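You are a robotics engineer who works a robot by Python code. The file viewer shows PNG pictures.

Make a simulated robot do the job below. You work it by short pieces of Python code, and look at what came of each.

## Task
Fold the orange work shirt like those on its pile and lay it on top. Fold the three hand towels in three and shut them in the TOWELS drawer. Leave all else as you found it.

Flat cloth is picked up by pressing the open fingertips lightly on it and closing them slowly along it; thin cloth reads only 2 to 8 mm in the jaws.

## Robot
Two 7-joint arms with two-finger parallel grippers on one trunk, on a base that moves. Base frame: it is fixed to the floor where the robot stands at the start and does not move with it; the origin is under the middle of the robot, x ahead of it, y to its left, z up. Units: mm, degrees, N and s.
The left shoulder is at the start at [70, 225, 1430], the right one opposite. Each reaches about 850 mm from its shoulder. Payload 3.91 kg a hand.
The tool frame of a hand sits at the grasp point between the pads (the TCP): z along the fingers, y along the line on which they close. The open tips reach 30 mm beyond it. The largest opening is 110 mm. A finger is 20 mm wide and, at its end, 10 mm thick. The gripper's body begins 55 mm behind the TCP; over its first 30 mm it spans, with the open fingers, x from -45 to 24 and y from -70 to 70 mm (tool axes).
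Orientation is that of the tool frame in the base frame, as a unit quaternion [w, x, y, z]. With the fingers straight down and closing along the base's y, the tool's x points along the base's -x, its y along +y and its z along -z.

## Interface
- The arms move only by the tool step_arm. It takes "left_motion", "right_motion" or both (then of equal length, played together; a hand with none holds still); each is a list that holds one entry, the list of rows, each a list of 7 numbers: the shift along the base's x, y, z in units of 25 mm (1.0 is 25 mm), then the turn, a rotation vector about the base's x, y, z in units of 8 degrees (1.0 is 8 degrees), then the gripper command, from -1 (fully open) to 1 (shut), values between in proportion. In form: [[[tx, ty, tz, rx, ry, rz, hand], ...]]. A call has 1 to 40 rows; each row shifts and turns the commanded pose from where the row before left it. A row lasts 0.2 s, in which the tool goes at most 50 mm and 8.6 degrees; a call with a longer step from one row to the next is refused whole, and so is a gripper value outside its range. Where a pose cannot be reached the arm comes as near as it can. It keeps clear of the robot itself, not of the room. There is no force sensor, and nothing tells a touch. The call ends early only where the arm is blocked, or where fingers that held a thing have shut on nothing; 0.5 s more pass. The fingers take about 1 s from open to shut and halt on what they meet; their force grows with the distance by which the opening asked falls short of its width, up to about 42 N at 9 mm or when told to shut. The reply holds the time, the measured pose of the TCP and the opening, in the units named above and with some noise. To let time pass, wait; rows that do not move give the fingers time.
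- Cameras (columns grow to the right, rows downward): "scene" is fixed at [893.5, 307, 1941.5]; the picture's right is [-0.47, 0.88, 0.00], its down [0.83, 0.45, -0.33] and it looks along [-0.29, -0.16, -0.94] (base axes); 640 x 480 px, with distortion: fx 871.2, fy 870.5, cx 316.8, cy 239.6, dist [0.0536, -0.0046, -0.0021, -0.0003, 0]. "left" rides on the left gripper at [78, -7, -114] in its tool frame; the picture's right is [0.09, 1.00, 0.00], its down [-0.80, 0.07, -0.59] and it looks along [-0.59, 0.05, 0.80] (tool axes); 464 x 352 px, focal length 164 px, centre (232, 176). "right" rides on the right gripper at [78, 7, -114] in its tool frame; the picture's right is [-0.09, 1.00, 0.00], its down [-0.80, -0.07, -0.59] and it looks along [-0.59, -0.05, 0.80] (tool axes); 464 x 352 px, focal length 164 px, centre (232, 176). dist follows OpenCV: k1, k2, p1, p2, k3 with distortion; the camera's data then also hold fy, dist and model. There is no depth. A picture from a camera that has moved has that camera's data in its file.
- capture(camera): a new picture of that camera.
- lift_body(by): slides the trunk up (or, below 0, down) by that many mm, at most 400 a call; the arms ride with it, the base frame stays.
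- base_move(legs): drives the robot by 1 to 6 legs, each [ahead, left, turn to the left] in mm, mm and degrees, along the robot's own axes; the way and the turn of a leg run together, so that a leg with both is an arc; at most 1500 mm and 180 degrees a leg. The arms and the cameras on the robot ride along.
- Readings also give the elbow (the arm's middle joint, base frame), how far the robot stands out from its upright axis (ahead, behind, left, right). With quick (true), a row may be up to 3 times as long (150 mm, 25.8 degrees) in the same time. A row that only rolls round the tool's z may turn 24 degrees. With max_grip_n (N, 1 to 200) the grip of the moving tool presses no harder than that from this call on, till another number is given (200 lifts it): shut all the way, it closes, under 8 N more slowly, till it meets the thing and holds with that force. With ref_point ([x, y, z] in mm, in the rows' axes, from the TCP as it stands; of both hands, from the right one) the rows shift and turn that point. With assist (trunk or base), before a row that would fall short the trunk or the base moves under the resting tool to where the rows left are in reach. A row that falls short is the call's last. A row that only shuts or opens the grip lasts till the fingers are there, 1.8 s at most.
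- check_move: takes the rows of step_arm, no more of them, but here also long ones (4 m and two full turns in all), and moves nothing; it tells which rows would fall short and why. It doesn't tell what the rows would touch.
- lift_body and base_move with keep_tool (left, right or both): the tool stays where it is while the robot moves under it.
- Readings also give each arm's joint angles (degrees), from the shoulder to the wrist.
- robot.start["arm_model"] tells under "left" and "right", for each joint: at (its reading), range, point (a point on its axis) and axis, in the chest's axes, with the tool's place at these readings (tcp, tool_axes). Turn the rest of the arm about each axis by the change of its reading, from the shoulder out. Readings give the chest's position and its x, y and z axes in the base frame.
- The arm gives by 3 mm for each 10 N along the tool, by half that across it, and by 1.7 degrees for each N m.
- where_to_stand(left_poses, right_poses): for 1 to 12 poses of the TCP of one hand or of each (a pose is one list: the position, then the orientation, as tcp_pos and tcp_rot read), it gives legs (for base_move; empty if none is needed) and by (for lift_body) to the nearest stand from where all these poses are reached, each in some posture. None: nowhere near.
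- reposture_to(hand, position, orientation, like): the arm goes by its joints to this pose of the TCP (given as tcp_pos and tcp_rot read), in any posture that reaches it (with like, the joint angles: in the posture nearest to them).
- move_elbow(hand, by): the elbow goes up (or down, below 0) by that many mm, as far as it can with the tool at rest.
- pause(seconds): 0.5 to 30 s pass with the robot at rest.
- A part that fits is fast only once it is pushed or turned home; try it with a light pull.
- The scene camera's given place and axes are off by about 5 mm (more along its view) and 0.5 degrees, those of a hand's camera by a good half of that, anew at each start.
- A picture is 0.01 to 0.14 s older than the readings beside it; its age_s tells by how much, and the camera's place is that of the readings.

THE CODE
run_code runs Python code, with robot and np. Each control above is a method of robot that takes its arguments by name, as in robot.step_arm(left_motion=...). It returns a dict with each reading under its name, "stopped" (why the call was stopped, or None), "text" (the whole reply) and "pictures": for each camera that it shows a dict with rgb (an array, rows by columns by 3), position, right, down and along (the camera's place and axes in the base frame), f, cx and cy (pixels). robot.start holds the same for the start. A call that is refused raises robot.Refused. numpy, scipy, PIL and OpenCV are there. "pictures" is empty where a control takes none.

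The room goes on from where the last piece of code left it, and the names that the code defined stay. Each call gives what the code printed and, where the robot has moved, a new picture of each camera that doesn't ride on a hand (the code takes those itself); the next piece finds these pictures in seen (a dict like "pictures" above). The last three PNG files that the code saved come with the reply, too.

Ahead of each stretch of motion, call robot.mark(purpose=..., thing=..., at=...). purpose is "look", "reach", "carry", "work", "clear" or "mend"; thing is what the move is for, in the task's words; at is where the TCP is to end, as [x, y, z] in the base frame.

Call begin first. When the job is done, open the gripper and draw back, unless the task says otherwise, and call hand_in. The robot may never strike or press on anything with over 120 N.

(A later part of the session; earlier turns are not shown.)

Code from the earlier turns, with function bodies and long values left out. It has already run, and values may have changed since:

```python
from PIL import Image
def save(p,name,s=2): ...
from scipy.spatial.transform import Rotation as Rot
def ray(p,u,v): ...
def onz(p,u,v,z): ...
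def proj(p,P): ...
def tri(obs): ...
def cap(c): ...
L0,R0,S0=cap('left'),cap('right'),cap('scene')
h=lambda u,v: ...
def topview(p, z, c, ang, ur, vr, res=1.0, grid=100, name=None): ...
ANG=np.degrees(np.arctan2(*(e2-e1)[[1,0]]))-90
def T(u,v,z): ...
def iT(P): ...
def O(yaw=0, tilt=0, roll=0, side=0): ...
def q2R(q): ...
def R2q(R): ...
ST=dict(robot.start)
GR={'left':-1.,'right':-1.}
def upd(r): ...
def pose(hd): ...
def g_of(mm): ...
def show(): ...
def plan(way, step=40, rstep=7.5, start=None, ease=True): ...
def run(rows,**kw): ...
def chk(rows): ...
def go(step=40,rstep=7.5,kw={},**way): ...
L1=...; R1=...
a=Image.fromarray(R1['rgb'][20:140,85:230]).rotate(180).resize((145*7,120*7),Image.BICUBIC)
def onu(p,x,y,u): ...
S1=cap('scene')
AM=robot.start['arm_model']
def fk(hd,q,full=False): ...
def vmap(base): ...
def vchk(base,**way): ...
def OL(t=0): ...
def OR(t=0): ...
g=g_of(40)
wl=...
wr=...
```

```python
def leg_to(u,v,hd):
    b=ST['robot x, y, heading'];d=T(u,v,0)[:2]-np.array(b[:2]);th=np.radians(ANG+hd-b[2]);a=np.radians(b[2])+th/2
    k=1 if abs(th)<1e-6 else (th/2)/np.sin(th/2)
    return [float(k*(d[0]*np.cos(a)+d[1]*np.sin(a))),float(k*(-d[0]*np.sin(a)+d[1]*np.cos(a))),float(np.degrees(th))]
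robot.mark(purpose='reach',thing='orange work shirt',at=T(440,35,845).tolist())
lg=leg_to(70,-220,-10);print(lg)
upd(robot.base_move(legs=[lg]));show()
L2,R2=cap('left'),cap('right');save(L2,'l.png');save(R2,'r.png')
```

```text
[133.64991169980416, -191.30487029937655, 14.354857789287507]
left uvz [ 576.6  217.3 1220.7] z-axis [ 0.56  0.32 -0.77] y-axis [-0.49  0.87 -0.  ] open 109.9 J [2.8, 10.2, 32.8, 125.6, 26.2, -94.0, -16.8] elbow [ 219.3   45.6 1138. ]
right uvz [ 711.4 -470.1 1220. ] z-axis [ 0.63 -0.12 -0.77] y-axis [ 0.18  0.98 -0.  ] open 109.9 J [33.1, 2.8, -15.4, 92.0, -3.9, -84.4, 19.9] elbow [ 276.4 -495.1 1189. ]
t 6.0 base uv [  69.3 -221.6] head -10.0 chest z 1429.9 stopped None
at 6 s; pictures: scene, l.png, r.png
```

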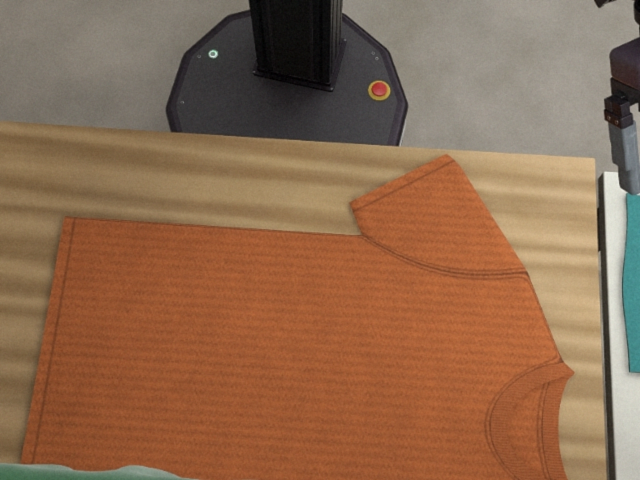

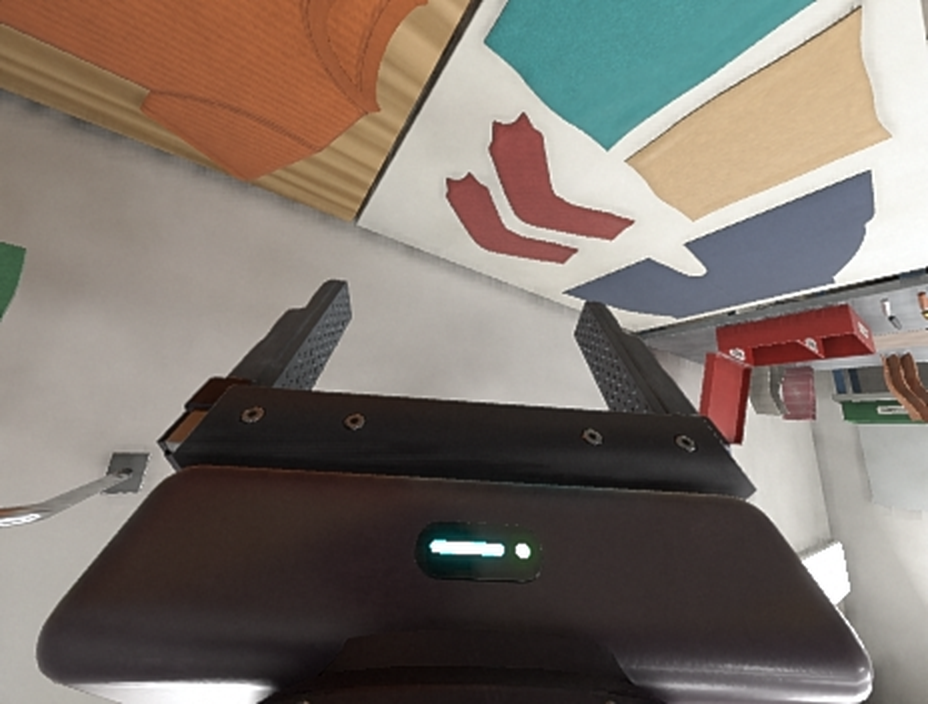

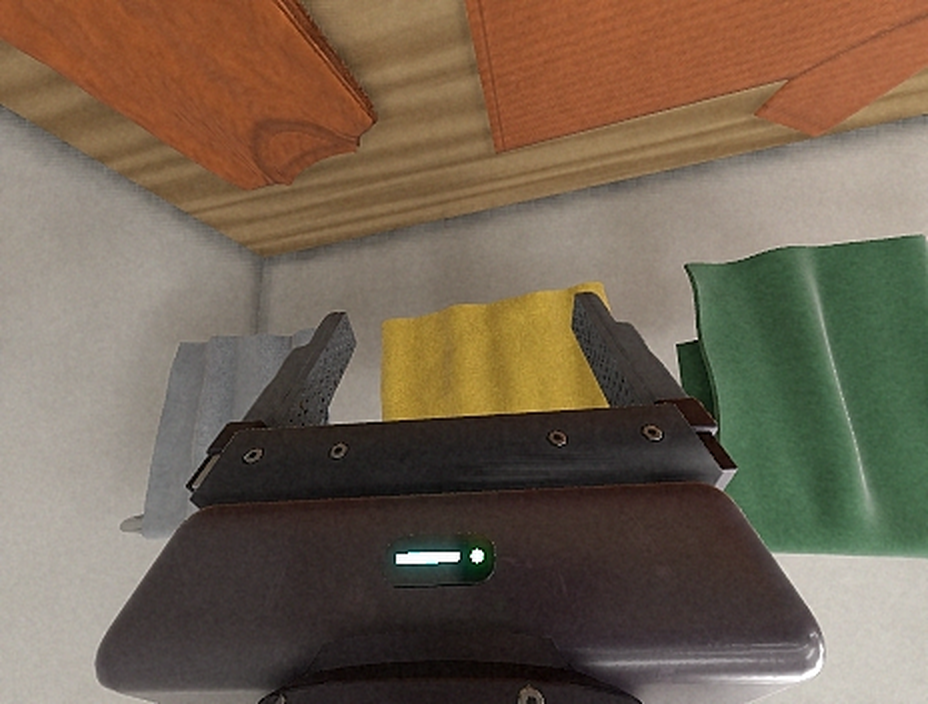

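```python
def tt(n,*o):
    X,e=tri([(p,*h(x,y)) for p,x,y in o]);print(n,iT(X),e);return iT(X)
tt('hem far',(R1,531,204),(R2,497,152))
tt('armpit far',(R1,797,106),(R2,788,79),(L1,190,130),(L2,150,90))
tt('sleeve low far',(R1,773,135),(R2,755,113),(L1,188,146),(L2,141,108))
tt('sleeve tip far',(R1,858,137),(R2,820,137),(L1,287,202),(L2,249,181))
tt('collar far',(L1,375,98),(L2,381,110))
tt('table corner',(R1,366,295),(R2,262,256))
tt('green r',(R1,667,302),(R2,686,264))
tt('green l',(L1,66,272),(L2,26,249),(R2,924,235))
tt('yel r',(R1,451,351),(R2,382,320))
tt('grey r',(R1,352,364),(R2,180,343))
tt('pile far right',(R1,358,258),(R2,247,190))
tt('pile collar r',(R1,383,251),(R2,288,184))
tt('pile collar l',(R1,427,223),(R2,357,150))
tt('pile far left',(R1,437,207),(R2,373,124))
for u in (900,920): print('yel l',onu(R2,*h(601,282),u),'grey l',onu(R2,*h(312,330),u),'rail end',onu(R2,*h(122,526),u),'green back',onu(R2,*h(677,344),u+30))
tt('rail mount',(L2,126,472),(L1,126,472))
topview(R1,862,(0,0),ANG,(500,1100),(-1100,-500),.7,grid=50,name='l.png')
topview(R2,862,(0,0),ANG,(500,1100),(-1100,-500),.7,grid=50,name='r.png')
topview(L2,815,(0,0),ANG,(300,1300),(-300,1700),1.6,name='z.png')
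```

```text
hem far [1035.5 -475.6  810. ] [2.8, 2.8]
armpit far [1051.9  -58.   797.3] [1.8, 0.3, 0.7, 1.0]
sleeve low far [1095.6  -76.2  799.9] [3.2, 1.3, 4.0, 0.9]
sleeve tip far [1190.6   66.   795.6] [4.8, 3.0, 0.2, 4.1]
collar far [868.4 231.5 805.9] [0.9, 0.9]
table corner [ 1183.9 -1091.3   800.7] [0.9, 0.9]
green r [ 924.9 -290.8 1107.9] [0.2, 0.2]
green l [ 960.5  -74.3 1103.7] [4.4, 5.4, 3.6]
yel r [ 935.3 -627.7 1116.1] [0.2, 0.2]
grey r [ 745.3 -673.9 1174.9] [13.1, 13.1]
pile far right [ 971.1 -905.9  824.8] [1.5, 1.5]
pile collar r [ 979.1 -829.6  826.4] [0.1, 0.1]
pile collar l [ 961.4 -687.   815.4] [1.1, 1.1]
pile far left [ 927.4 -639.3  817.4] [0.6, 0.6]
yel l [ 900.  -375.9 1124. ] grey l [ 900. -700. 1130.] rail end [ 900.  -953.9 1345.3] green back [ 930.  -311.6 1186.5]
yel l [ 920.  -371.9 1115.6] grey l [ 920.  -716.5 1122. ] rail end [ 920.  -986.3 1350.9] green back [ 950.  -304.2 1182.5]
rail mount [ 881.9   66.9 1312.5] [1.8, 1.8]
at 6 s; pictures: l.png, r.png, z.png
```

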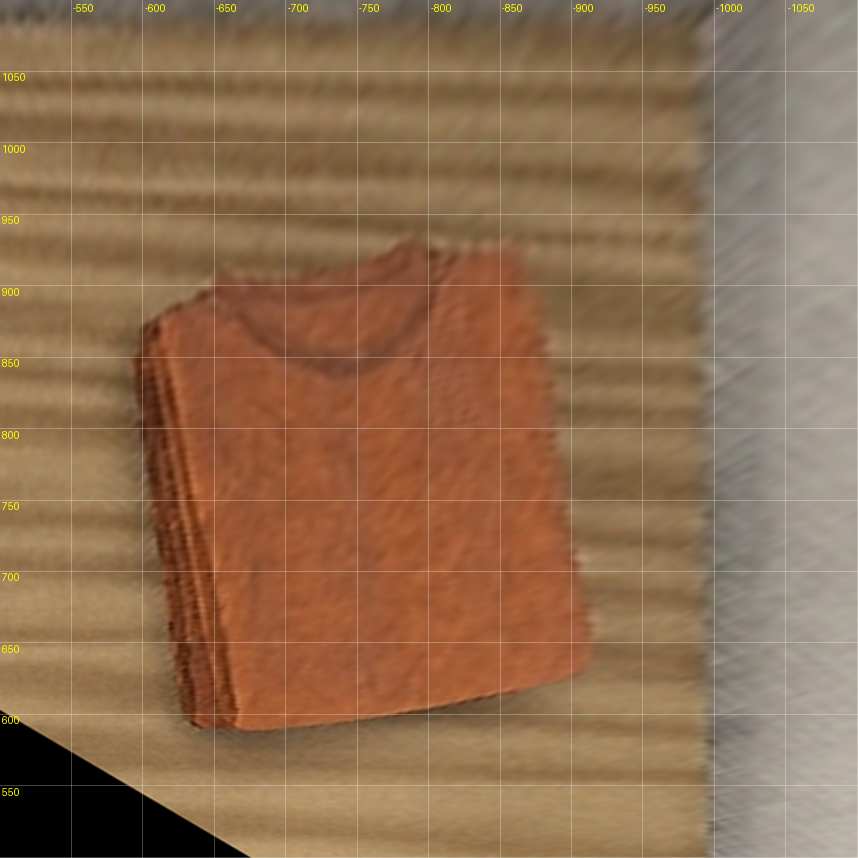

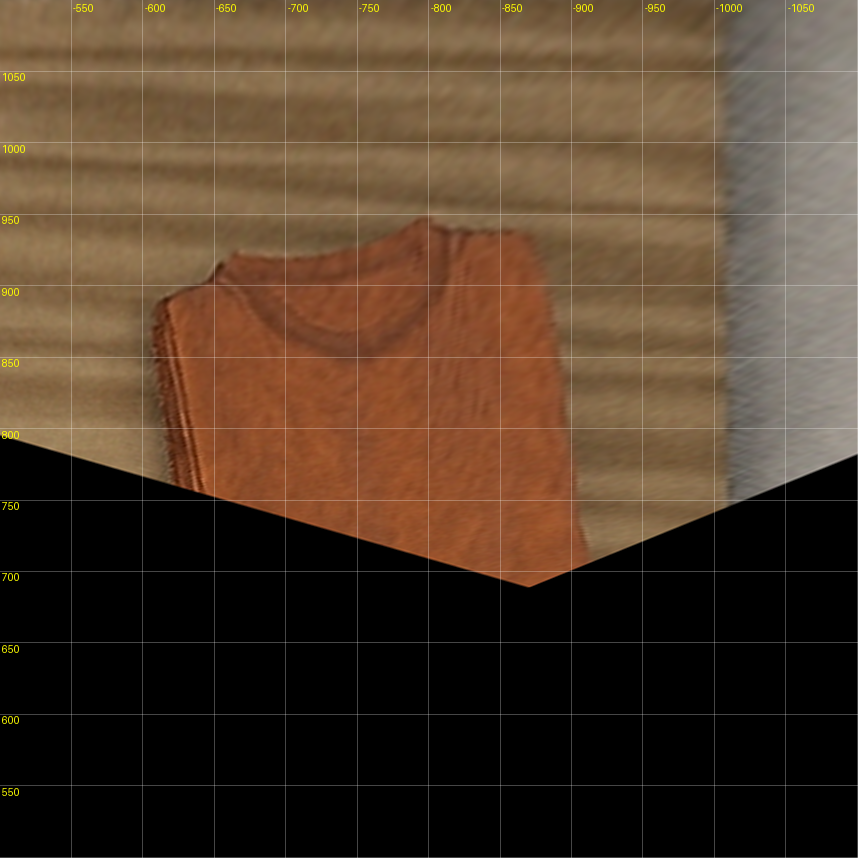

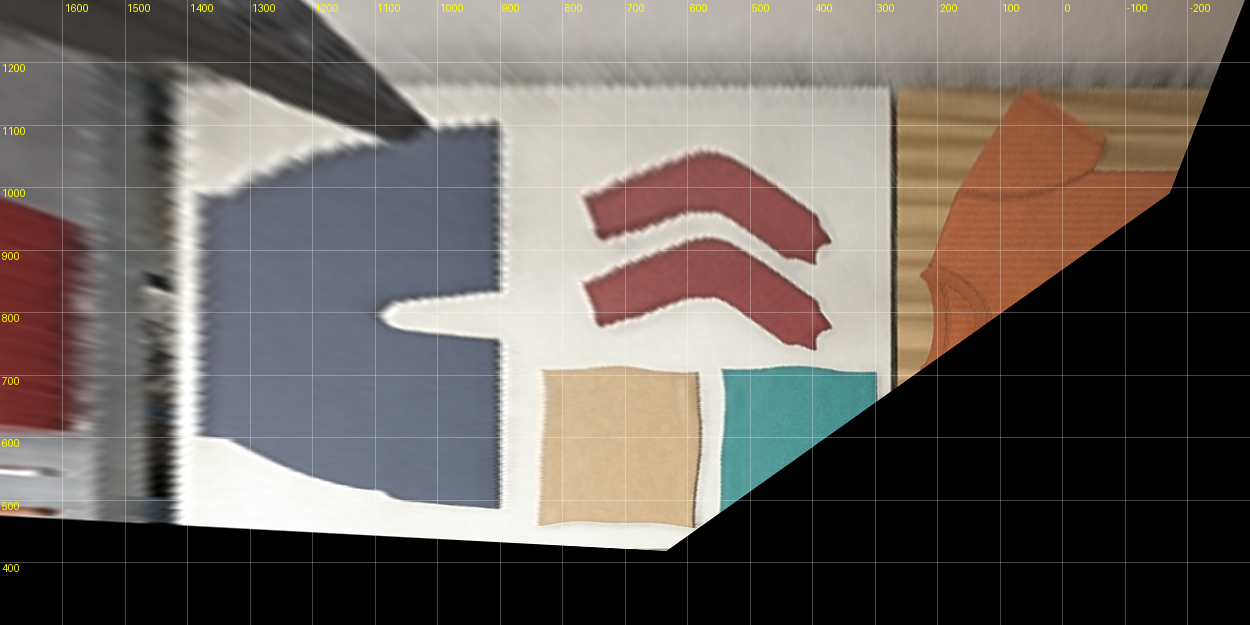

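```python
wl=[(T(470,60,960),OL(),g),(T(440,35,830),OL(),g),(T(240,35,860),OL(),1),(T(455,35,1010),OL(),1),(T(665,35,845),OL(-15),1)]
wr=[(T(580,-445,960),OR(),g),(T(560,-445,830),OR(),g),(T(360,-445,855),OR(),1),(T(455,-445,920),OR(),1),(T(555,-445,845),OR(-25),1)]
for cz in(1430,1380,1340,1300): vchk((69.3,-221.6,-10,cz),left=wl,right=wr)
for cz in(1380,1340,1300,1250): vchk((200,-221.6,-10,cz),left=[wl[0],wl[3],(T(665,35,845),OL(-40),1)],right=[wr[0],wr[3],(T(555,-445,845),OR(-40),1)])
```

```text
(69.3, -221.6, -10, 1430) left hand would fall short: row 1, 5 (row 1: the arm would meet the robot's body; short by 215.0 mm and 82.0 degrees; the last pose is in reach with the trunk moved by -150.0 mm; with assist the robot looks for a place from which the rows are in reach)
right hand would fall short: row 5 (row 5: the arm is stretched; short by 8.0 mm and 2.0 degrees; the last pose is in reach with the trunk moved by -150.0 mm; with assist the robot looks for a place from which the rows are in reach)
(69.3, -221.6, -10, 1380) left hand would fall short: row 5 (row 5: joint 3 at its end (1 is at the shoulder); short by 6.0 mm and 0.0 degrees; another posture of the arm reaches the last pose; with assist the robot looks for a place from which the rows are in reach)
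(69.3, -221.6, -10, 1340) left hand would fall short: row 3, 4, 5 (row 3: the arm would meet the robot's body; short by 131.0 mm and 0.0 degrees; another posture of the arm reaches the last pose; with assist the robot looks for a place from which the rows are in reach)
(69.3, -221.6, -10, 1300) left hand would fall short: row 1, 3, 4, 5 (row 1: joint 6 at its end (1 is at the shoulder); short by 42.0 mm and 23.0 degrees; another posture of the arm reaches the last pose; with assist the robot looks for a place from which the rows are in reach)
(200, -221.6, -10, 1380) left hand would fall short: row 1, 3 (row 1: the arm would meet the robot's body; short by 265.0 mm and 93.0 degrees; another posture of the arm reaches the last pose; with assist the robot looks for a place from which the rows are in reach)
right hand would fall short: row 3 (row 3: joint 6 at its end (1 is at the shoulder); short by 21.0 mm and 7.0 degrees; another posture of the arm reaches the last pose; with assist the robot looks for a place from which the rows are in reach)
(200, -221.6, -10, 1340) left hand would fall short: row 2, 3 (row 2: joint 4 at its end (1 is at the shoulder); short by 43.0 mm and 0.0 degrees; another posture of the arm reaches the last pose; with assist the robot looks for a place from which the rows are in reach)
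(200, -221.6, -10, 1300) left hand would fall short: row 1, 2, 3 (row 1: joint 4, 6 at its end (1 is at the shoulder); short by 49.0 mm and 19.0 degrees; another posture of the arm reaches the last pose; with assist the robot looks for a place from which the rows are in reach)
(200, -221.6, -10, 1250) left hand would fall short: row 1, 2, 3 (row 1: the arm would meet the robot's body; short by 293.0 mm and 122.0 degrees; another posture of the arm reaches the last pose; with assist the robot looks for a place from which the rows are in reach)
at 6 s; pictures: scene
```

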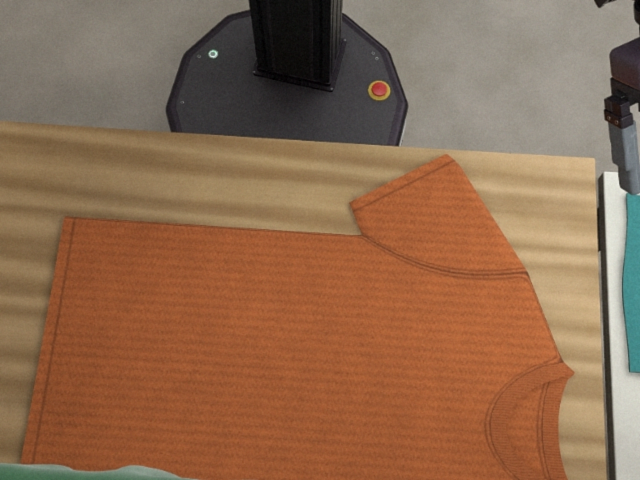

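```python
def OY(yaw,t=0,s=0): return Rot.from_rotvec(T(1,0,0)*np.radians(s))*Rot.from_rotvec(T(0,-1,0)*np.radians(t))*O(yaw)
wl=[(T(500,100,1020),OY(50,15),g),(T(445,40,900),OY(90),g),(T(440,35,830),OY(90),g),(T(240,35,860),OY(90),1),(T(455,35,1010),OY(90),1),(T(665,35,845),OY(90,-15),1)]
wr=[(T(620,-455,1020),OY(-50,15),g),(T(565,-445,900),OY(-90),g),(T(560,-445,830),OY(-90),g),(T(360,-445,855),OY(-90),1),(T(455,-445,920),OY(-90),1),(T(555,-445,845),OY(-90,-25),1)]
for cz in(1430,1400,1380,1340): vchk((69.3,-221.6,-10,cz),left=wl,right=wr)
```

```text
(69.3, -221.6, -10, 1430) left hand would fall short: row 3, 5, 6 (row 3: the arm would meet the robot's body; short by 64.0 mm and 0.0 degrees; the last pose is in reach with the trunk moved by -100.0 mm; with assist the robot looks for a place from which the rows are in reach)
right hand would fall short: row 6 (row 6: the arm is stretched; short by 8.0 mm and 2.0 degrees; the last pose is in reach with the trunk moved by -150.0 mm; with assist the robot looks for a place from which the rows are in reach)
(69.3, -221.6, -10, 1400) left hand would fall short: row 1, 3, 5, 6 (row 1: the arm would meet the robot's body; short by 48.0 mm and 8.0 degrees; another posture of the arm reaches the last pose; with assist the robot looks for a place from which the rows are in reach)
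(69.3, -221.6, -10, 1380) left hand would fall short: row 1, 5, 6 (row 1: the arm would meet the robot's body; short by 77.0 mm and 13.0 degrees; another posture of the arm reaches the last pose; with assist the robot looks for a place from which the rows are in reach)
(69.3, -221.6, -10, 1340) left hand would fall short: row 1, 2, 3, 4, 5, 6 (row 1: the arm would meet the robot's body; short by 176.0 mm and 35.0 degrees; another posture of the arm reaches the last pose; with assist the robot looks for a place from which the rows are in reach)
at 6 s; pictures: scene
```

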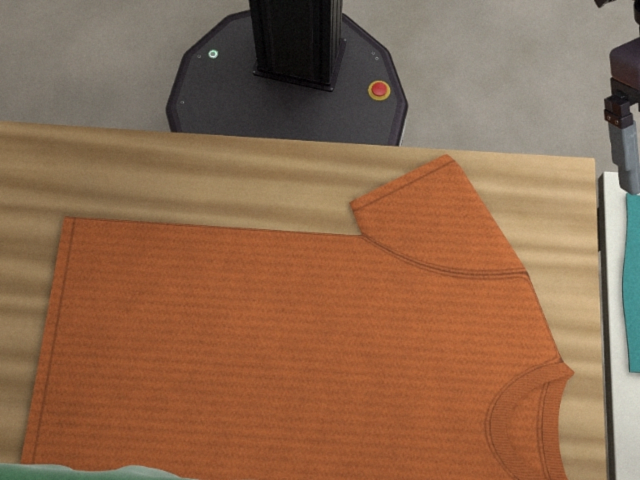

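```python
from scipy.optimize import least_squares
def _rod(a,t):
    K=np.array([[0,-a[2],a[1]],[a[2],0,-a[0]],[-a[1],a[0],0]]);return np.eye(3)+np.sin(t)*K+(1-np.cos(t))*K@K
_M={hd:dict(ax=[np.array(a)/np.linalg.norm(a) for a in AM[hd]['axis']],pt=np.array(AM[hd]['point']),at=np.array(AM[hd]['at']),tcp=np.array(AM[hd]['tcp']),ta=Rot.from_matrix(np.array(AM[hd]['tool_axes']).T).as_matrix(),rg=np.array(AM[hd]['range'])) for hd in AM}
def fk(hd,q):
    m=_M[hd];R=np.eye(3);t=np.zeros(3);pts=[];axs=[]
    for i in range(7):
        a=m['ax'][i];p=m['pt'][i];pts.append(R@p+t);axs.append(R@a)
        Ri=_rod(a,np.radians(q[i]-m['at'][i]));t=R@(p-Ri@p)+t;R=R@Ri
    return R@m['tcp']+t,R@m['ta'],np.array(pts),np.array(axs)
def curbase():
    b=ST['robot x, y, heading'];u=iT([b[0],b[1],0]);return (u[0],u[1],b[2]-ANG,ST['chest position'][2])
def tochest(base,P,R):
    Rb=Rot.from_euler('z',ANG+base[2],degrees=True);o=T(base[0],base[1],base[3])+Rb.apply([6,0,0])
    return Rb.inv().apply(P-o),(Rb.inv()*R).as_matrix()
def ik(hd,P,M,q,it=30,nsg=0.0):
    q=np.array(q,float);rg=_M[hd]['rg']
    for _ in range(it):
        p,m,pts,axs=fk(hd,q);e=np.concatenate([(P-p)/300,Rot.from_matrix(M@m.T).as_rotvec()])
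        J=np.concatenate([np.cross(axs,p-pts).T/300,axs.T]);Ji=J.T@np.linalg.inv(J@J.T+1e-4*np.eye(6))
        dq=Ji@e
        if nsg: dq+=(np.eye(7)-Ji@J)@(-nsg*np.radians(q-[20,15,0,80,0,-60,0])*[.3,1,.5,0,1,.3,0])
        n=np.abs(dq).max();dq*=min(1,.2/max(n,1e-9));q=np.clip(q+np.degrees(dq),rg[:,0],rg[:,1])
        if n<1e-3:break
    p,m,pts,axs=fk(hd,q);return q,np.linalg.norm(P-p),np.degrees(Rot.from_matrix(M@m.T).magnitude()),pts[3]
def track(hd,way,base=None,q=None,start=None,nsg=0.05):
    base=base or curbase();q=q if q is not None else ST[hd+'_joint angles']
    if start is None:
        p,m,_,_=fk(hd,q)
    for k in way:
        P,M=tochest(base,k[0],k[1]);rv=Rot.from_matrix(M@m.T).as_rotvec();n=int(max(np.linalg.norm(P-p)/25,np.linalg.norm(rv)/.1))+1
        for i in range(1,n+1): q,ep,er,el=ik(hd,p+(P-p)*i/n,Rot.from_rotvec(rv*i/n).as_matrix()@m,q,6,nsg)
        p,m=P,M;print(hd,iT(k[0]).round(),'J',q.round(),'err',round(ep),round(er),'elbow',el.round())
    return q
np.set_printoptions(suppress=True,linewidth=200)
track('left',wl);track('right',wr)
```

```text
left [ 500.  100. 1020.] J [ -9. -13.  32. 119.  14. -91.  11.] err 0 0 elbow [  36.  166. -293.]
left [445.  40. 900.] J [-18.  -8.  17. 105.  17. -85.  64.] err 0 0 elbow [ -10.  190. -288.]
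left [440.  35. 830.] J [-16.  -9.  20.  92.   9. -74.  70.] err 0 0 elbow [   2.  185. -291.]
left [240.  35. 860.] J [-52. -20.  23. 115. -13. -61.  82.] err 0 0 elbow [-145.  127. -191.]
left [ 455.   35. 1010.] J [ -18.   -5.   18.  121.    3. -103.   78.] err 0 0 elbow [  -6.  203. -291.]
left [665.  35. 845.] J [ 45.  11.   9.  13.  -0. -74.  86.] err 10 1 elbow [ 288.  285. -192.]
right [ 620. -455. 1020.] J [ 18.  -3. -10.  83.   5. -86.  46.] err 0 0 elbow [ 177. -205. -278.]
right [ 565. -445.  900.] J [ 17.  -5. -11.  66.   9. -83.  83.] err 0 0 elbow [ 172. -198. -280.]
right [ 560. -445.  830.] J [ 20.  -5. -10.  50.   4. -71.  88.] err 0 0 elbow [ 188. -197. -273.]
right [ 360. -445.  855.] J [-20.   5. -12.  98.  -1. -77.  93.] err 0 0 elbow [ -20. -247. -288.]
right [ 455. -445.  920.] J [ -5.   1. -12.  95.  -1. -90.  93.] err 0 0 elbow [  60. -228. -301.]
right [ 555. -445.  845.] J [ 44.  -8.  -8.  13.   0. -83.  91.] err 13 1 elbow [ 288. -181. -197.]
at 6 s; pictures: none, as the robot has not moved
```

```python
tail=lambda y:[(T(442,38,890),OY(y),g),(T(440,35,830),OY(y),g),(T(240,35,860),OY(y),1),(T(455,35,990),OY(y),1),(T(560,35,940),OY(y),1)]
for y in(90,-90):
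  for via in([(T(540,30,1060),OY(0,30),g)],[(T(560,-20,1050),OY(y/3,30),g)],[(T(560,60,980),OY(y/3,15),g)],[(T(600,0,1080),OY(0,25),g),(T(500,10,940),OY(y*.7,5),g)]):
    print(y,end=' ');vchk(None,left=via+tail(y))
```

```text
90 None left hand would fall short: row 1, 2, 5, 6 (row 1: the arm would meet the robot's body; short by 86.0 mm and 10.0 degrees; another posture of the arm reaches the last pose; with assist the robot looks for a place from which the rows are in reach)
90 None left hand would fall short: row 5, 6 (row 5: the arm would meet the robot's body; short by 115.0 mm and 0.0 degrees; another posture of the arm reaches the last pose; with assist the robot looks for a place from which the rows are in reach)
90 None left hand would fall short: row 5, 6 (row 5: the arm would meet the robot's body; short by 115.0 mm and 0.0 degrees; another posture of the arm reaches the last pose; with assist the robot looks for a place from which the rows are in reach)
90 None left hand would fall short: row 6, 7 (row 6: the arm would meet the robot's body; short by 114.0 mm and 0.0 degrees; another posture of the arm reaches the last pose; with assist the robot looks for a place from which the rows are in reach)
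-90 None left hand would fall short: row 1, 2, 3, 4, 5, 6 (row 1: the arm would meet the robot's body; short by 86.0 mm and 10.0 degrees; another posture of the arm reaches the last pose; with assist the robot looks for a place from which the rows are in reach)
-90 None every row is in reach
-90 None every row is in reach
-90 None every row is in reach
at 6 s; pictures: scene
```

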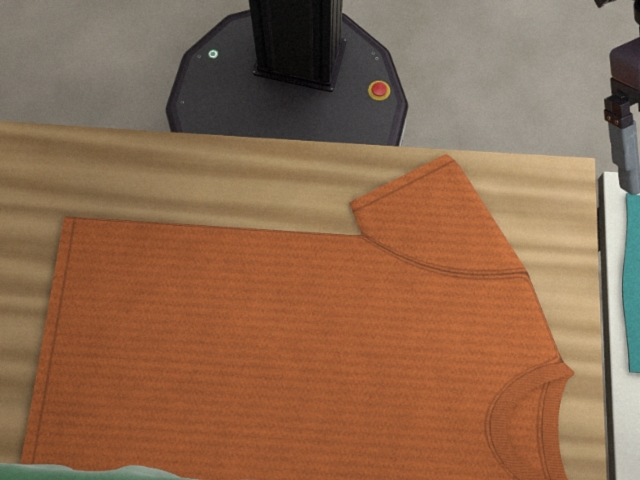

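```python
g=g_of(50)
way=dict(left=[(T(560,60,990),OY(-30,15),g),(T(455,52,900),OY(-90),g)],right=[(T(630,-452,1020),OY(45,15),g),(T(575,-440,900),OY(90),g)])
rows=plan(way);r=chk(rows)
if 'every row' in r['text']:
    robot.mark(purpose='reach',thing='orange work shirt',at=T(455,52,900).tolist())
    run(rows);show()
    L3,R3=cap('left'),cap('right');save(L3,'l.png');save(R3,'r.png')
```

```text
18 rows: every row is in reach
left uvz [453.8  52.6 899.8] z-axis [-0.01  0.   -1.  ] y-axis [ 1.    0.   -0.01] open 49.8 J [-16.4, -6.1, 26.3, 103.2, -24.2, -85.6, -82.6] elbow [ 107.4  -22.3 1138. ]
right uvz [ 575.2 -438.9  900.2] z-axis [-0.  0. -1.] y-axis [-1. -0.  0.] open 49.8 J [26.3, 3.5, -14.7, 56.5, -48.6, -77.2, -40.4] elbow [ 246.4 -493.5 1170. ]
t 10.6 base uv [  69.2 -221.6] head -10.0 chest z 1429.9 stopped None
at 11 s; pictures: scene, l.png, r.png
```

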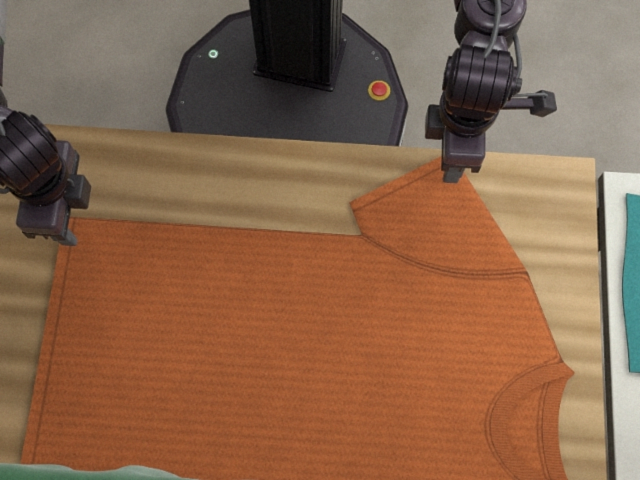

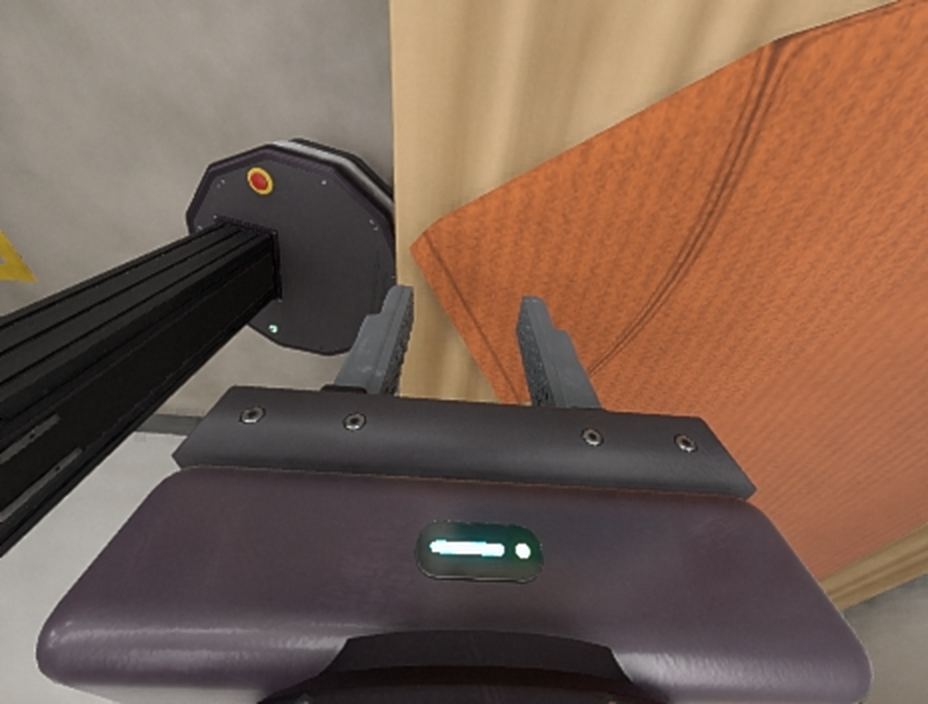

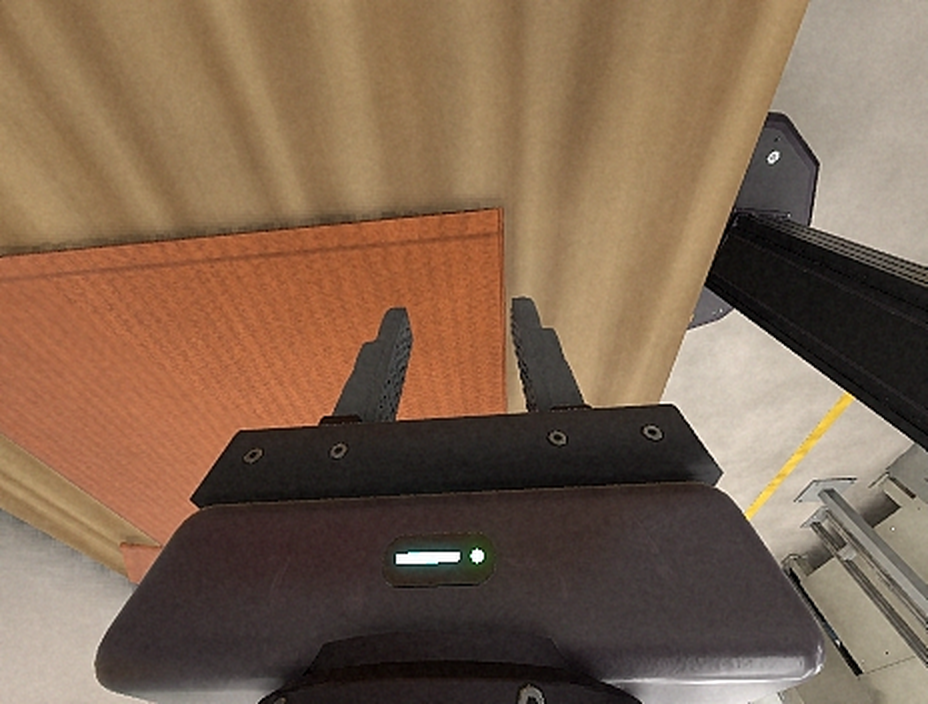

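```python
tt('sleeve tip',(L3,411,248),(R0,794,188))
tt('sleeve tip',(L3,411,248),(S0,893,308))
tt('shoulder',(L3,772,42),(L0,476,215))
tt('shoulder',(L3,772,42),(S0,1056,546))
tt('hem',(R3,503,208),(S0,130,433))
for z in(800,810,820):
    print(z,iT(onz(L3,*h(411,248),z)),iT(onz(L3,*h(772,42),z)),iT(onz(R3,*h(503,208),z)),'edge',iT(onz(L3,*h(390,0),z)),iT(onz(L3,*h(396,280),z)),iT(onz(R3,*h(808,0),z)),iT(onz(R3,*h(662,400),z)))
# finger tips in the hand cameras
for hd,p in(('left',L3),('right',R3)):
    P,R=pose(hd);print(hd,[(proj(p,P+R.apply([x,y,30]))[0,:2]*2+.5).round().tolist() for x in(10,) for y in(-35,-25,25,35)])
S3=cap('scene')
for hd in('left','right'):
    P,R=pose(hd);print(hd,[(proj(S3,P+R.apply([x,y,30]))[0,:2]).round(1).tolist() for x in(-10,10) for y in(-35,35)])
Image.fromarray(S3['rgb'][120:200,410:510]).resize((1000,800),Image.BICUBIC).save('z.png')
```

```text
sleeve tip [418.6  54.2 800.2] [1.1, 1.1]
sleeve tip [416.2  59.7 824.8] [5.9, 5.9]
shoulder [584.5 170.3 806.5] [1.4, 1.4]
shoulder [576.7 168.2 819.9] [1.6, 1.6]
hem [ 544.4 -467.2  814.6] [7.4, 7.4]
800 [417.7  54.8 800. ] [589.7 170.4 800. ] [ 549.8 -467.2  800. ] edge [408.6 167.6 800. ] [407.1  31.1 800. ] [ 410.9 -543.8  800. ] [ 407.7 -289.9  800. ]
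810 [419.1  58.3 810. ] [583.  168.5 810. ] [ 550.7 -469.5  810. ] edge [410.4 165.9 810. ] [409.   35.8 810. ] [ 418.3 -542.6  810. ] [ 415.3 -300.5  810. ]
820 [420.4  61.8 820. ] [576.4 166.6 820. ] [ 551.7 -471.9  820. ] edge [412.2 164.1 820. ] [410.9  40.4 820. ] [ 425.7 -541.3  820. ] [ 422.8 -311.2  820. ]
left [[392.0, 281.0], [414.0, 283.0], [518.0, 292.0], [538.0, 293.0]]
right [[393.0, 295.0], [413.0, 293.0], [517.0, 285.0], [539.0, 283.0]]
left [[440.4, 144.3], [439.3, 192.3], [455.2, 145.1], [454.4, 193.1]]
right [[71.4, 255.5], [79.8, 205.0], [55.9, 254.5], [64.6, 204.0]]
at 11 s; pictures: z.png
```

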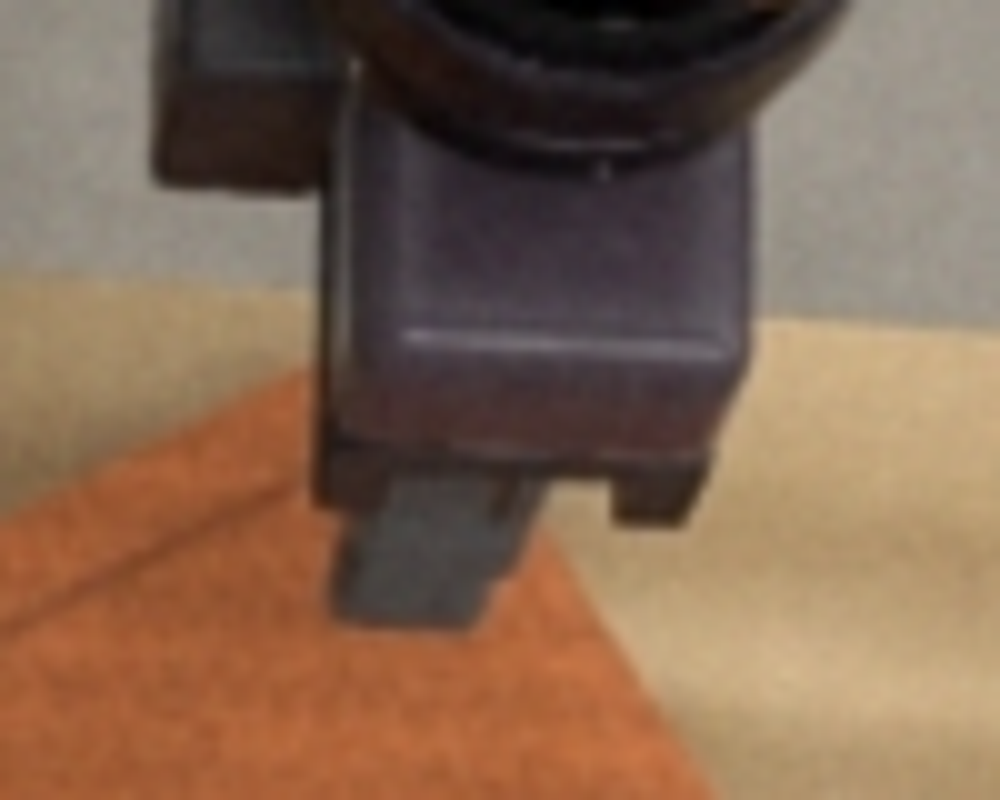

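```python
robot.mark(purpose='reach',thing='orange work shirt',at=T(467,50,832).tolist())
go(step=25,left=[(T(467,50,860),OY(-90),g),(T(467,50,839),OY(-90),g)],right=[(T(585,-452,860),OY(90),g),(T(585,-452,839),OY(90),g)]);show()
L4,R4=cap('left'),cap('right');save(L4,'l.png');save(R4,'r.png')
tt('sleeve',(L3,411,248),(R0,794,188))
```

```text
left uvz [466.8  49.7 839.6] z-axis [-0.  0. -1.] y-axis [ 1. -0. -0.] open 49.8 J [-14.0, -0.8, 20.9, 89.9, -17.3, -75.7, -84.1] elbow [ 124.4    0.8 1135. ]
right uvz [ 585.4 -452.3  839.1] z-axis [ 0.  0. -1.] y-axis [-1. -0. -0.] open 49.8 J [33.1, 4.1, -23.9, 37.6, -36.4, -62.2, -48.4] elbow [ 274.8 -498.7 1189. ]
t 11.9 base uv [  69.2 -221.6] head -10.0 chest z 1430.3 stopped None
sleeve [418.6  54.2 800.2] [1.1, 1.1]
at 12 s; pictures: scene, l.png, r.png
```

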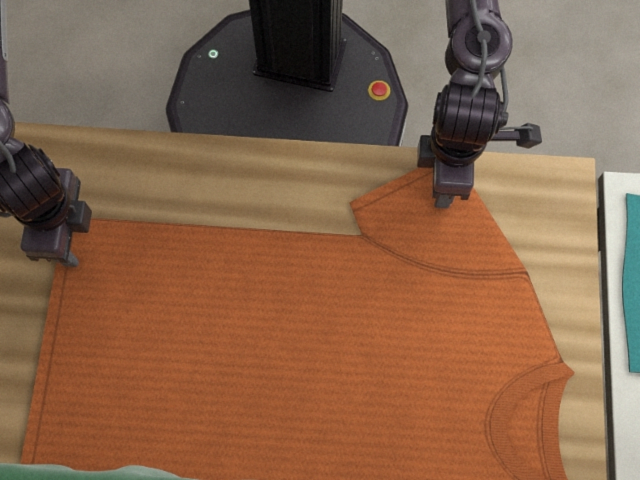

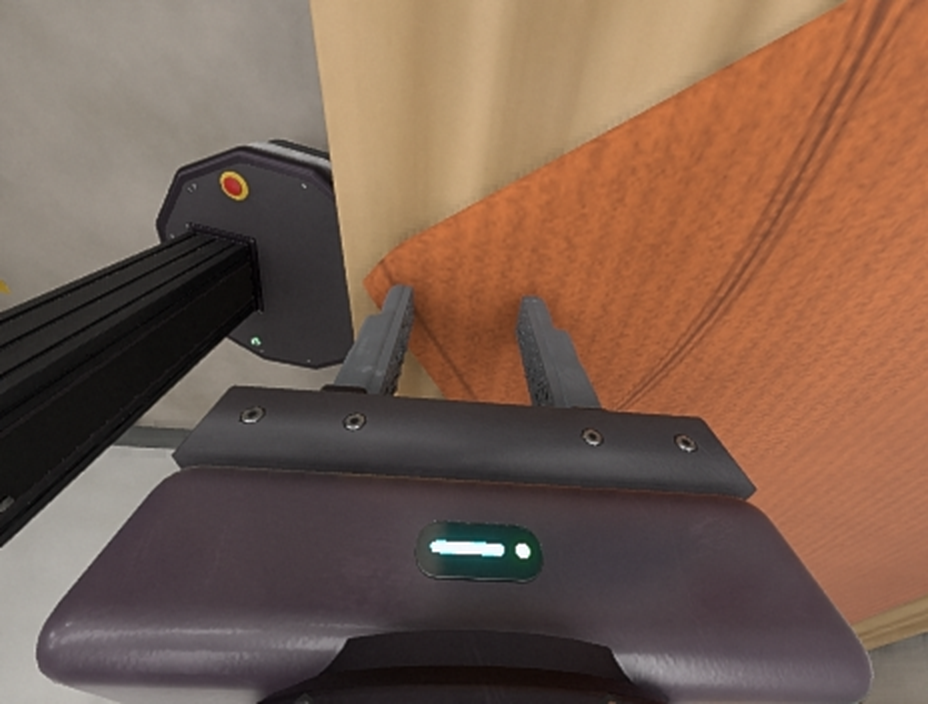

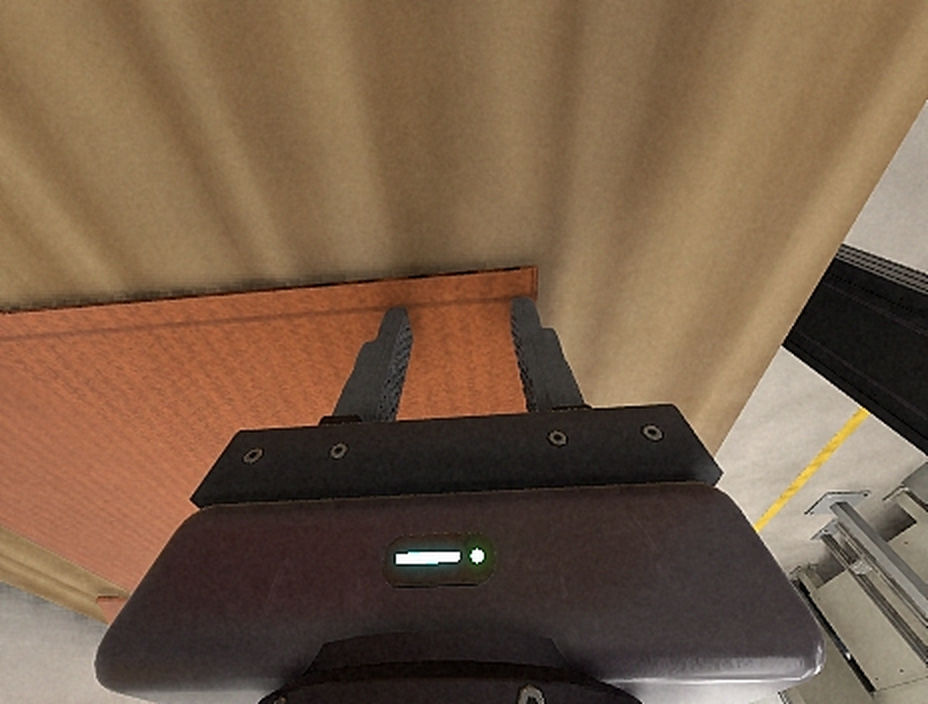

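```python
tt('sleeve',(L3,411,248),(L4,363,282));tt('hem',(R3,503,208),(R4,537,266))
def nudge(d,g=None,n=1):
    rows={hd:[list(map(float,np.array(d[hd])/25/n))+[0,0,0,GR[hd] if g is None else g]]*n for hd in d}
    return run(rows)
z0={hd:pose(hd)[0][2] for hd in('left','right')}
nudge(dict(left=[0,0,-6],right=[0,0,-5.5]),n=2)
print({hd:(z0[hd],pose(hd)[0][2]) for hd in z0},ST['chest position'],ST['chest axes'])
```

```text
sleeve [419.2  59.7 813.1] [0.4, 0.4]
hem [ 549.9 -467.2  800.4] [0.0, 0.0]
{'left': (np.float64(839.6), np.float64(833.3)), 'right': (np.float64(839.1), np.float64(833.3))} [159.4, -170.7, 1430.2] [[0.9684, 0.2494, -0.0031], [-0.2494, 0.9684, -0.0004], [0.0029, 0.0012, 1.0]]
at 13 s; pictures: scene
```

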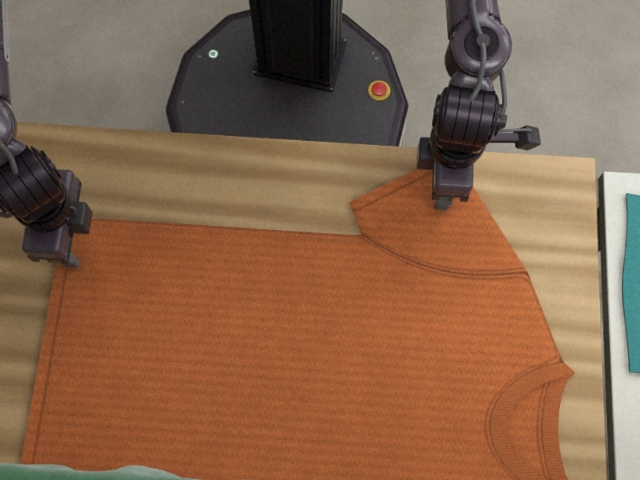

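```python
z0={hd:pose(hd)[0][2] for hd in('left','right')}
nudge(dict(left=[0,0,-3],right=[0,0,-3]),n=1)
print({hd:(z0[hd],pose(hd)[0][2]) for hd in z0},ST['chest position'],ST['chest axes'])
L5,R5=cap('left'),cap('right');save(L5,'l.png');save(R5,'r.png')
```

```text
{'left': (np.float64(833.3), np.float64(832.6)), 'right': (np.float64(833.3), np.float64(831.9))} [158.3, -171.3, 1430.4] [[0.9684, 0.2493, -0.0023], [-0.2493, 0.9684, -0.0002], [0.0022, 0.0007, 1.0]]
at 13 s; pictures: scene, l.png, r.png
```

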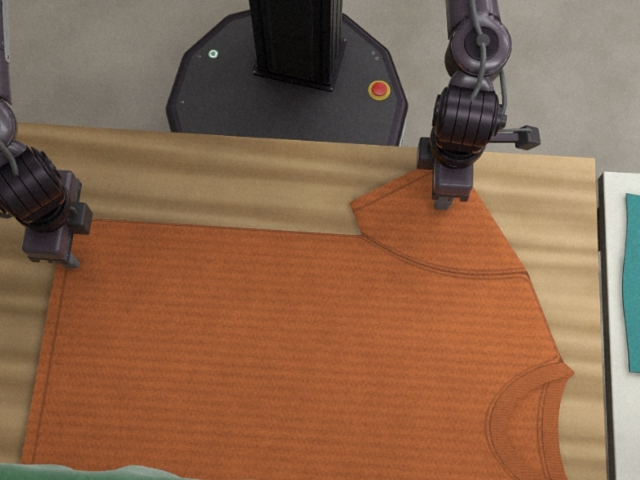

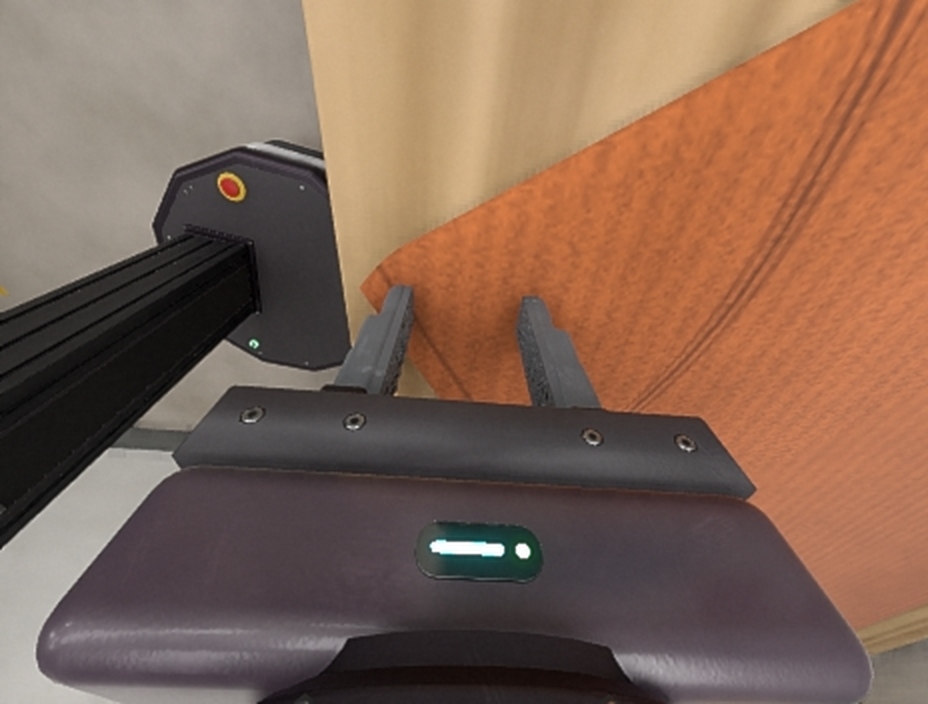

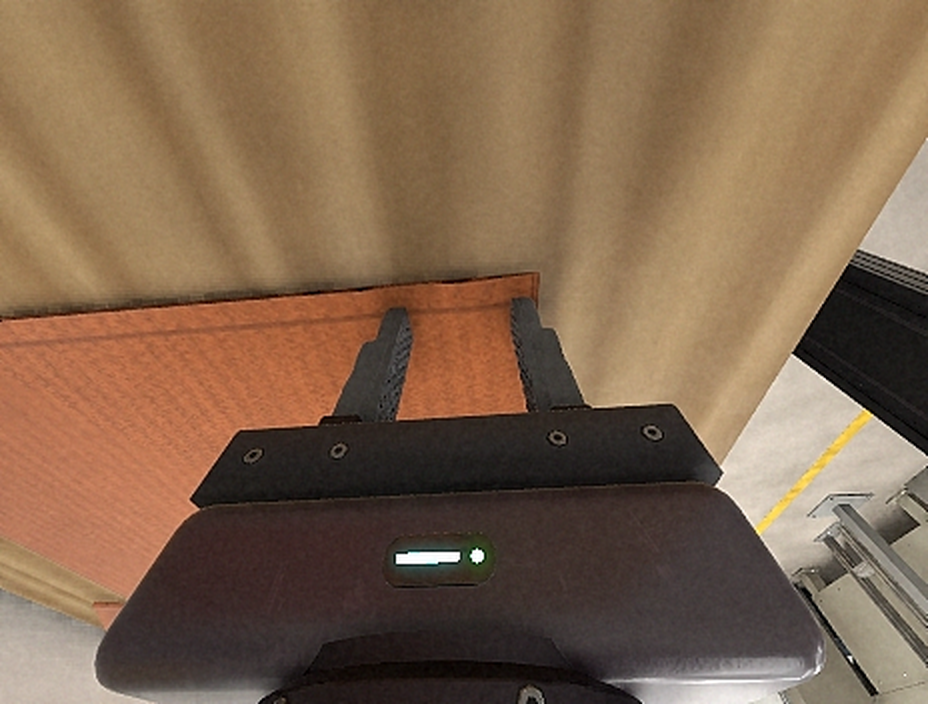

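```python
def pinch(hs,w0,stepmm=6):
    ws=list(np.arange(w0-stepmm,12,-stepmm))
    rows={hd:[[0,0,0,0,0,0,g_of(w)] for w in ws]+[[0,0,0,0,0,0,1.]]*2 for hd in hs}
    return run(rows)
robot.mark(purpose='work',thing='orange work shirt',at=T(467,50,832).tolist())
pinch(['left','right'],50);show()
L5,R5=cap('left'),cap('right');save(L5,'l.png');save(R5,'r.png')
```

```text
left uvz [467.8  49.8 832.6] z-axis [ 0.01 -0.   -1.  ] y-axis [ 1.   -0.01  0.01] open 3.0 J [-13.7, -0.3, 20.6, 88.3, -17.3, -74.2, -83.9] elbow [ 126.5    3.1 1134. ]
right uvz [ 585.7 -452.2  832. ] z-axis [ 0.01  0.   -1.  ] y-axis [-1.    0.   -0.01] open 4.6 J [33.8, 3.7, -24.9, 35.2, -34.6, -60.2, -49.5] elbow [ 277.9 -496.8 1191. ]
t 21.0 base uv [  69.2 -221.6] head -10.0 chest z 1430.3 stopped None
at 21 s; pictures: scene, l.png, r.png
```

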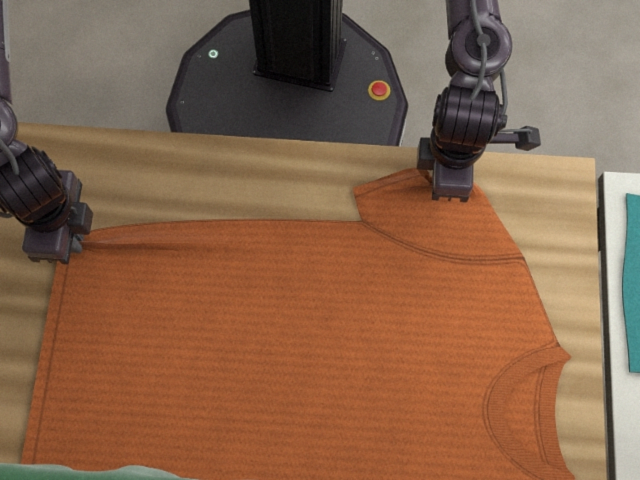

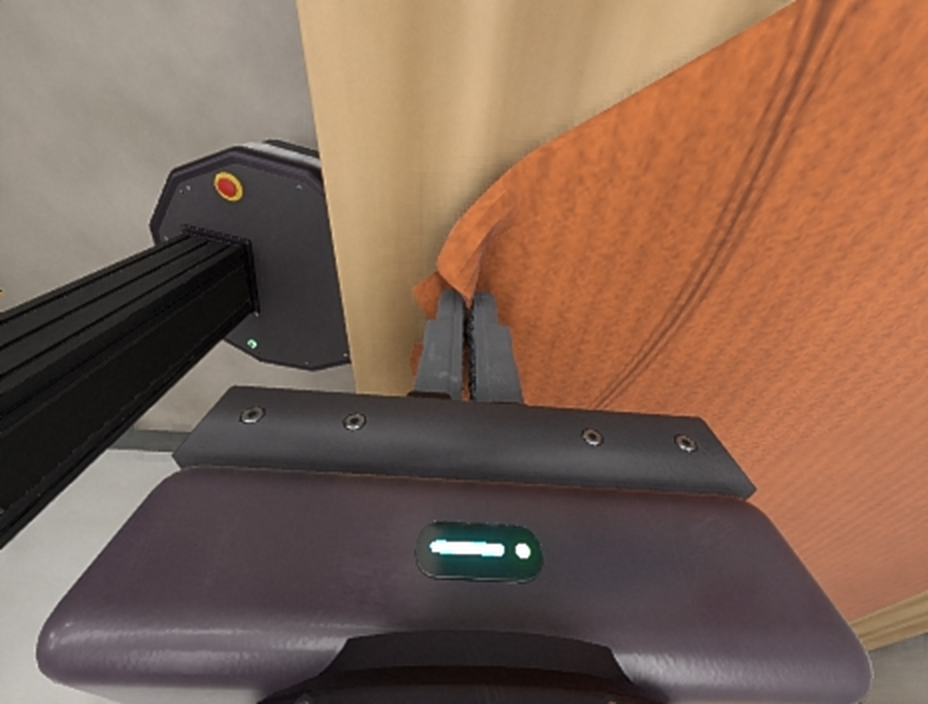

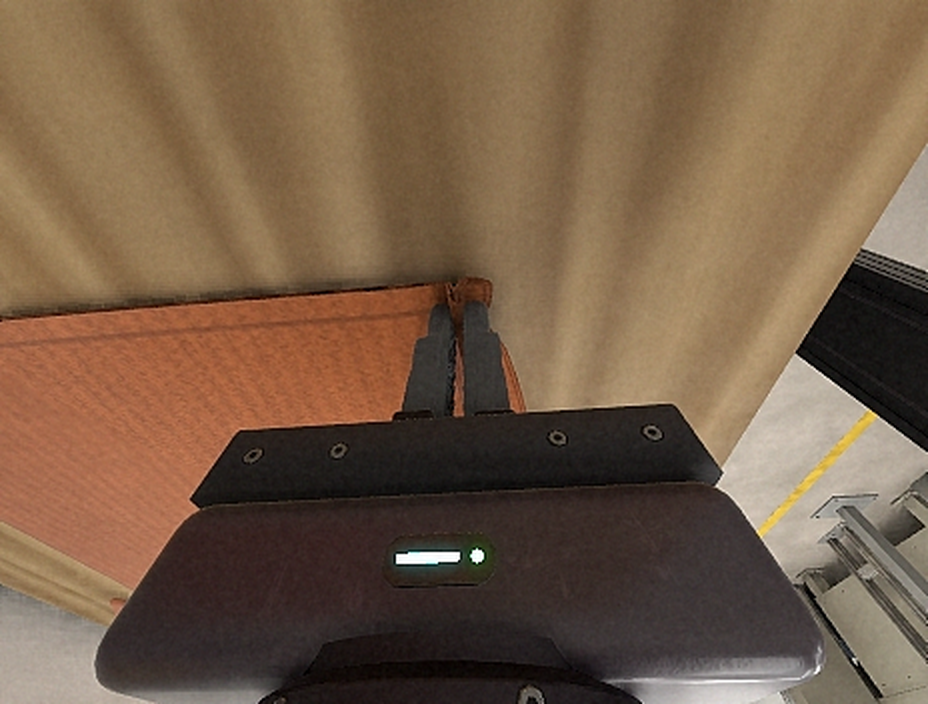

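```python
way=dict(left=[(T(455,50,844),OY(-90),1),(T(278,50,848),OY(-90),1)],right=[(T(573,-452,842),OY(90),1),(T(396,-452,844),OY(90),1)])
rows=plan(way,step=20);r=chk(rows)
if 'every row' in r['text']:
    robot.mark(purpose='work',thing='orange work shirt',at=T(278,50,848).tolist())
    run(rows);show()
    L6,R6=cap('left'),cap('right');save(L6,'l.png');save(R6,'r.png')
```

```text
11 rows: every row is in reach
left uvz [277.4  50.3 845.2] z-axis [-0. -0. -1.] y-axis [ 1.  0. -0.] open 3.0 J [-45.7, -10.1, 22.8, 110.2, -21.4, -62.9, -83.9] elbow [ -26.   -21.1 1209. ]
right uvz [ 394.7 -452.1  842.7] z-axis [-0. -0. -1.] y-axis [-1.  0.  0.] open 4.6 J [-4.0, 17.7, -18.2, 86.4, -50.4, -69.8, -31.2] elbow [  84.8 -537.8 1141. ]
t 24.4 base uv [  69.2 -221.6] head -10.0 chest z 1429.3 stopped None
at 25 s; pictures: scene, l.png, r.png
```

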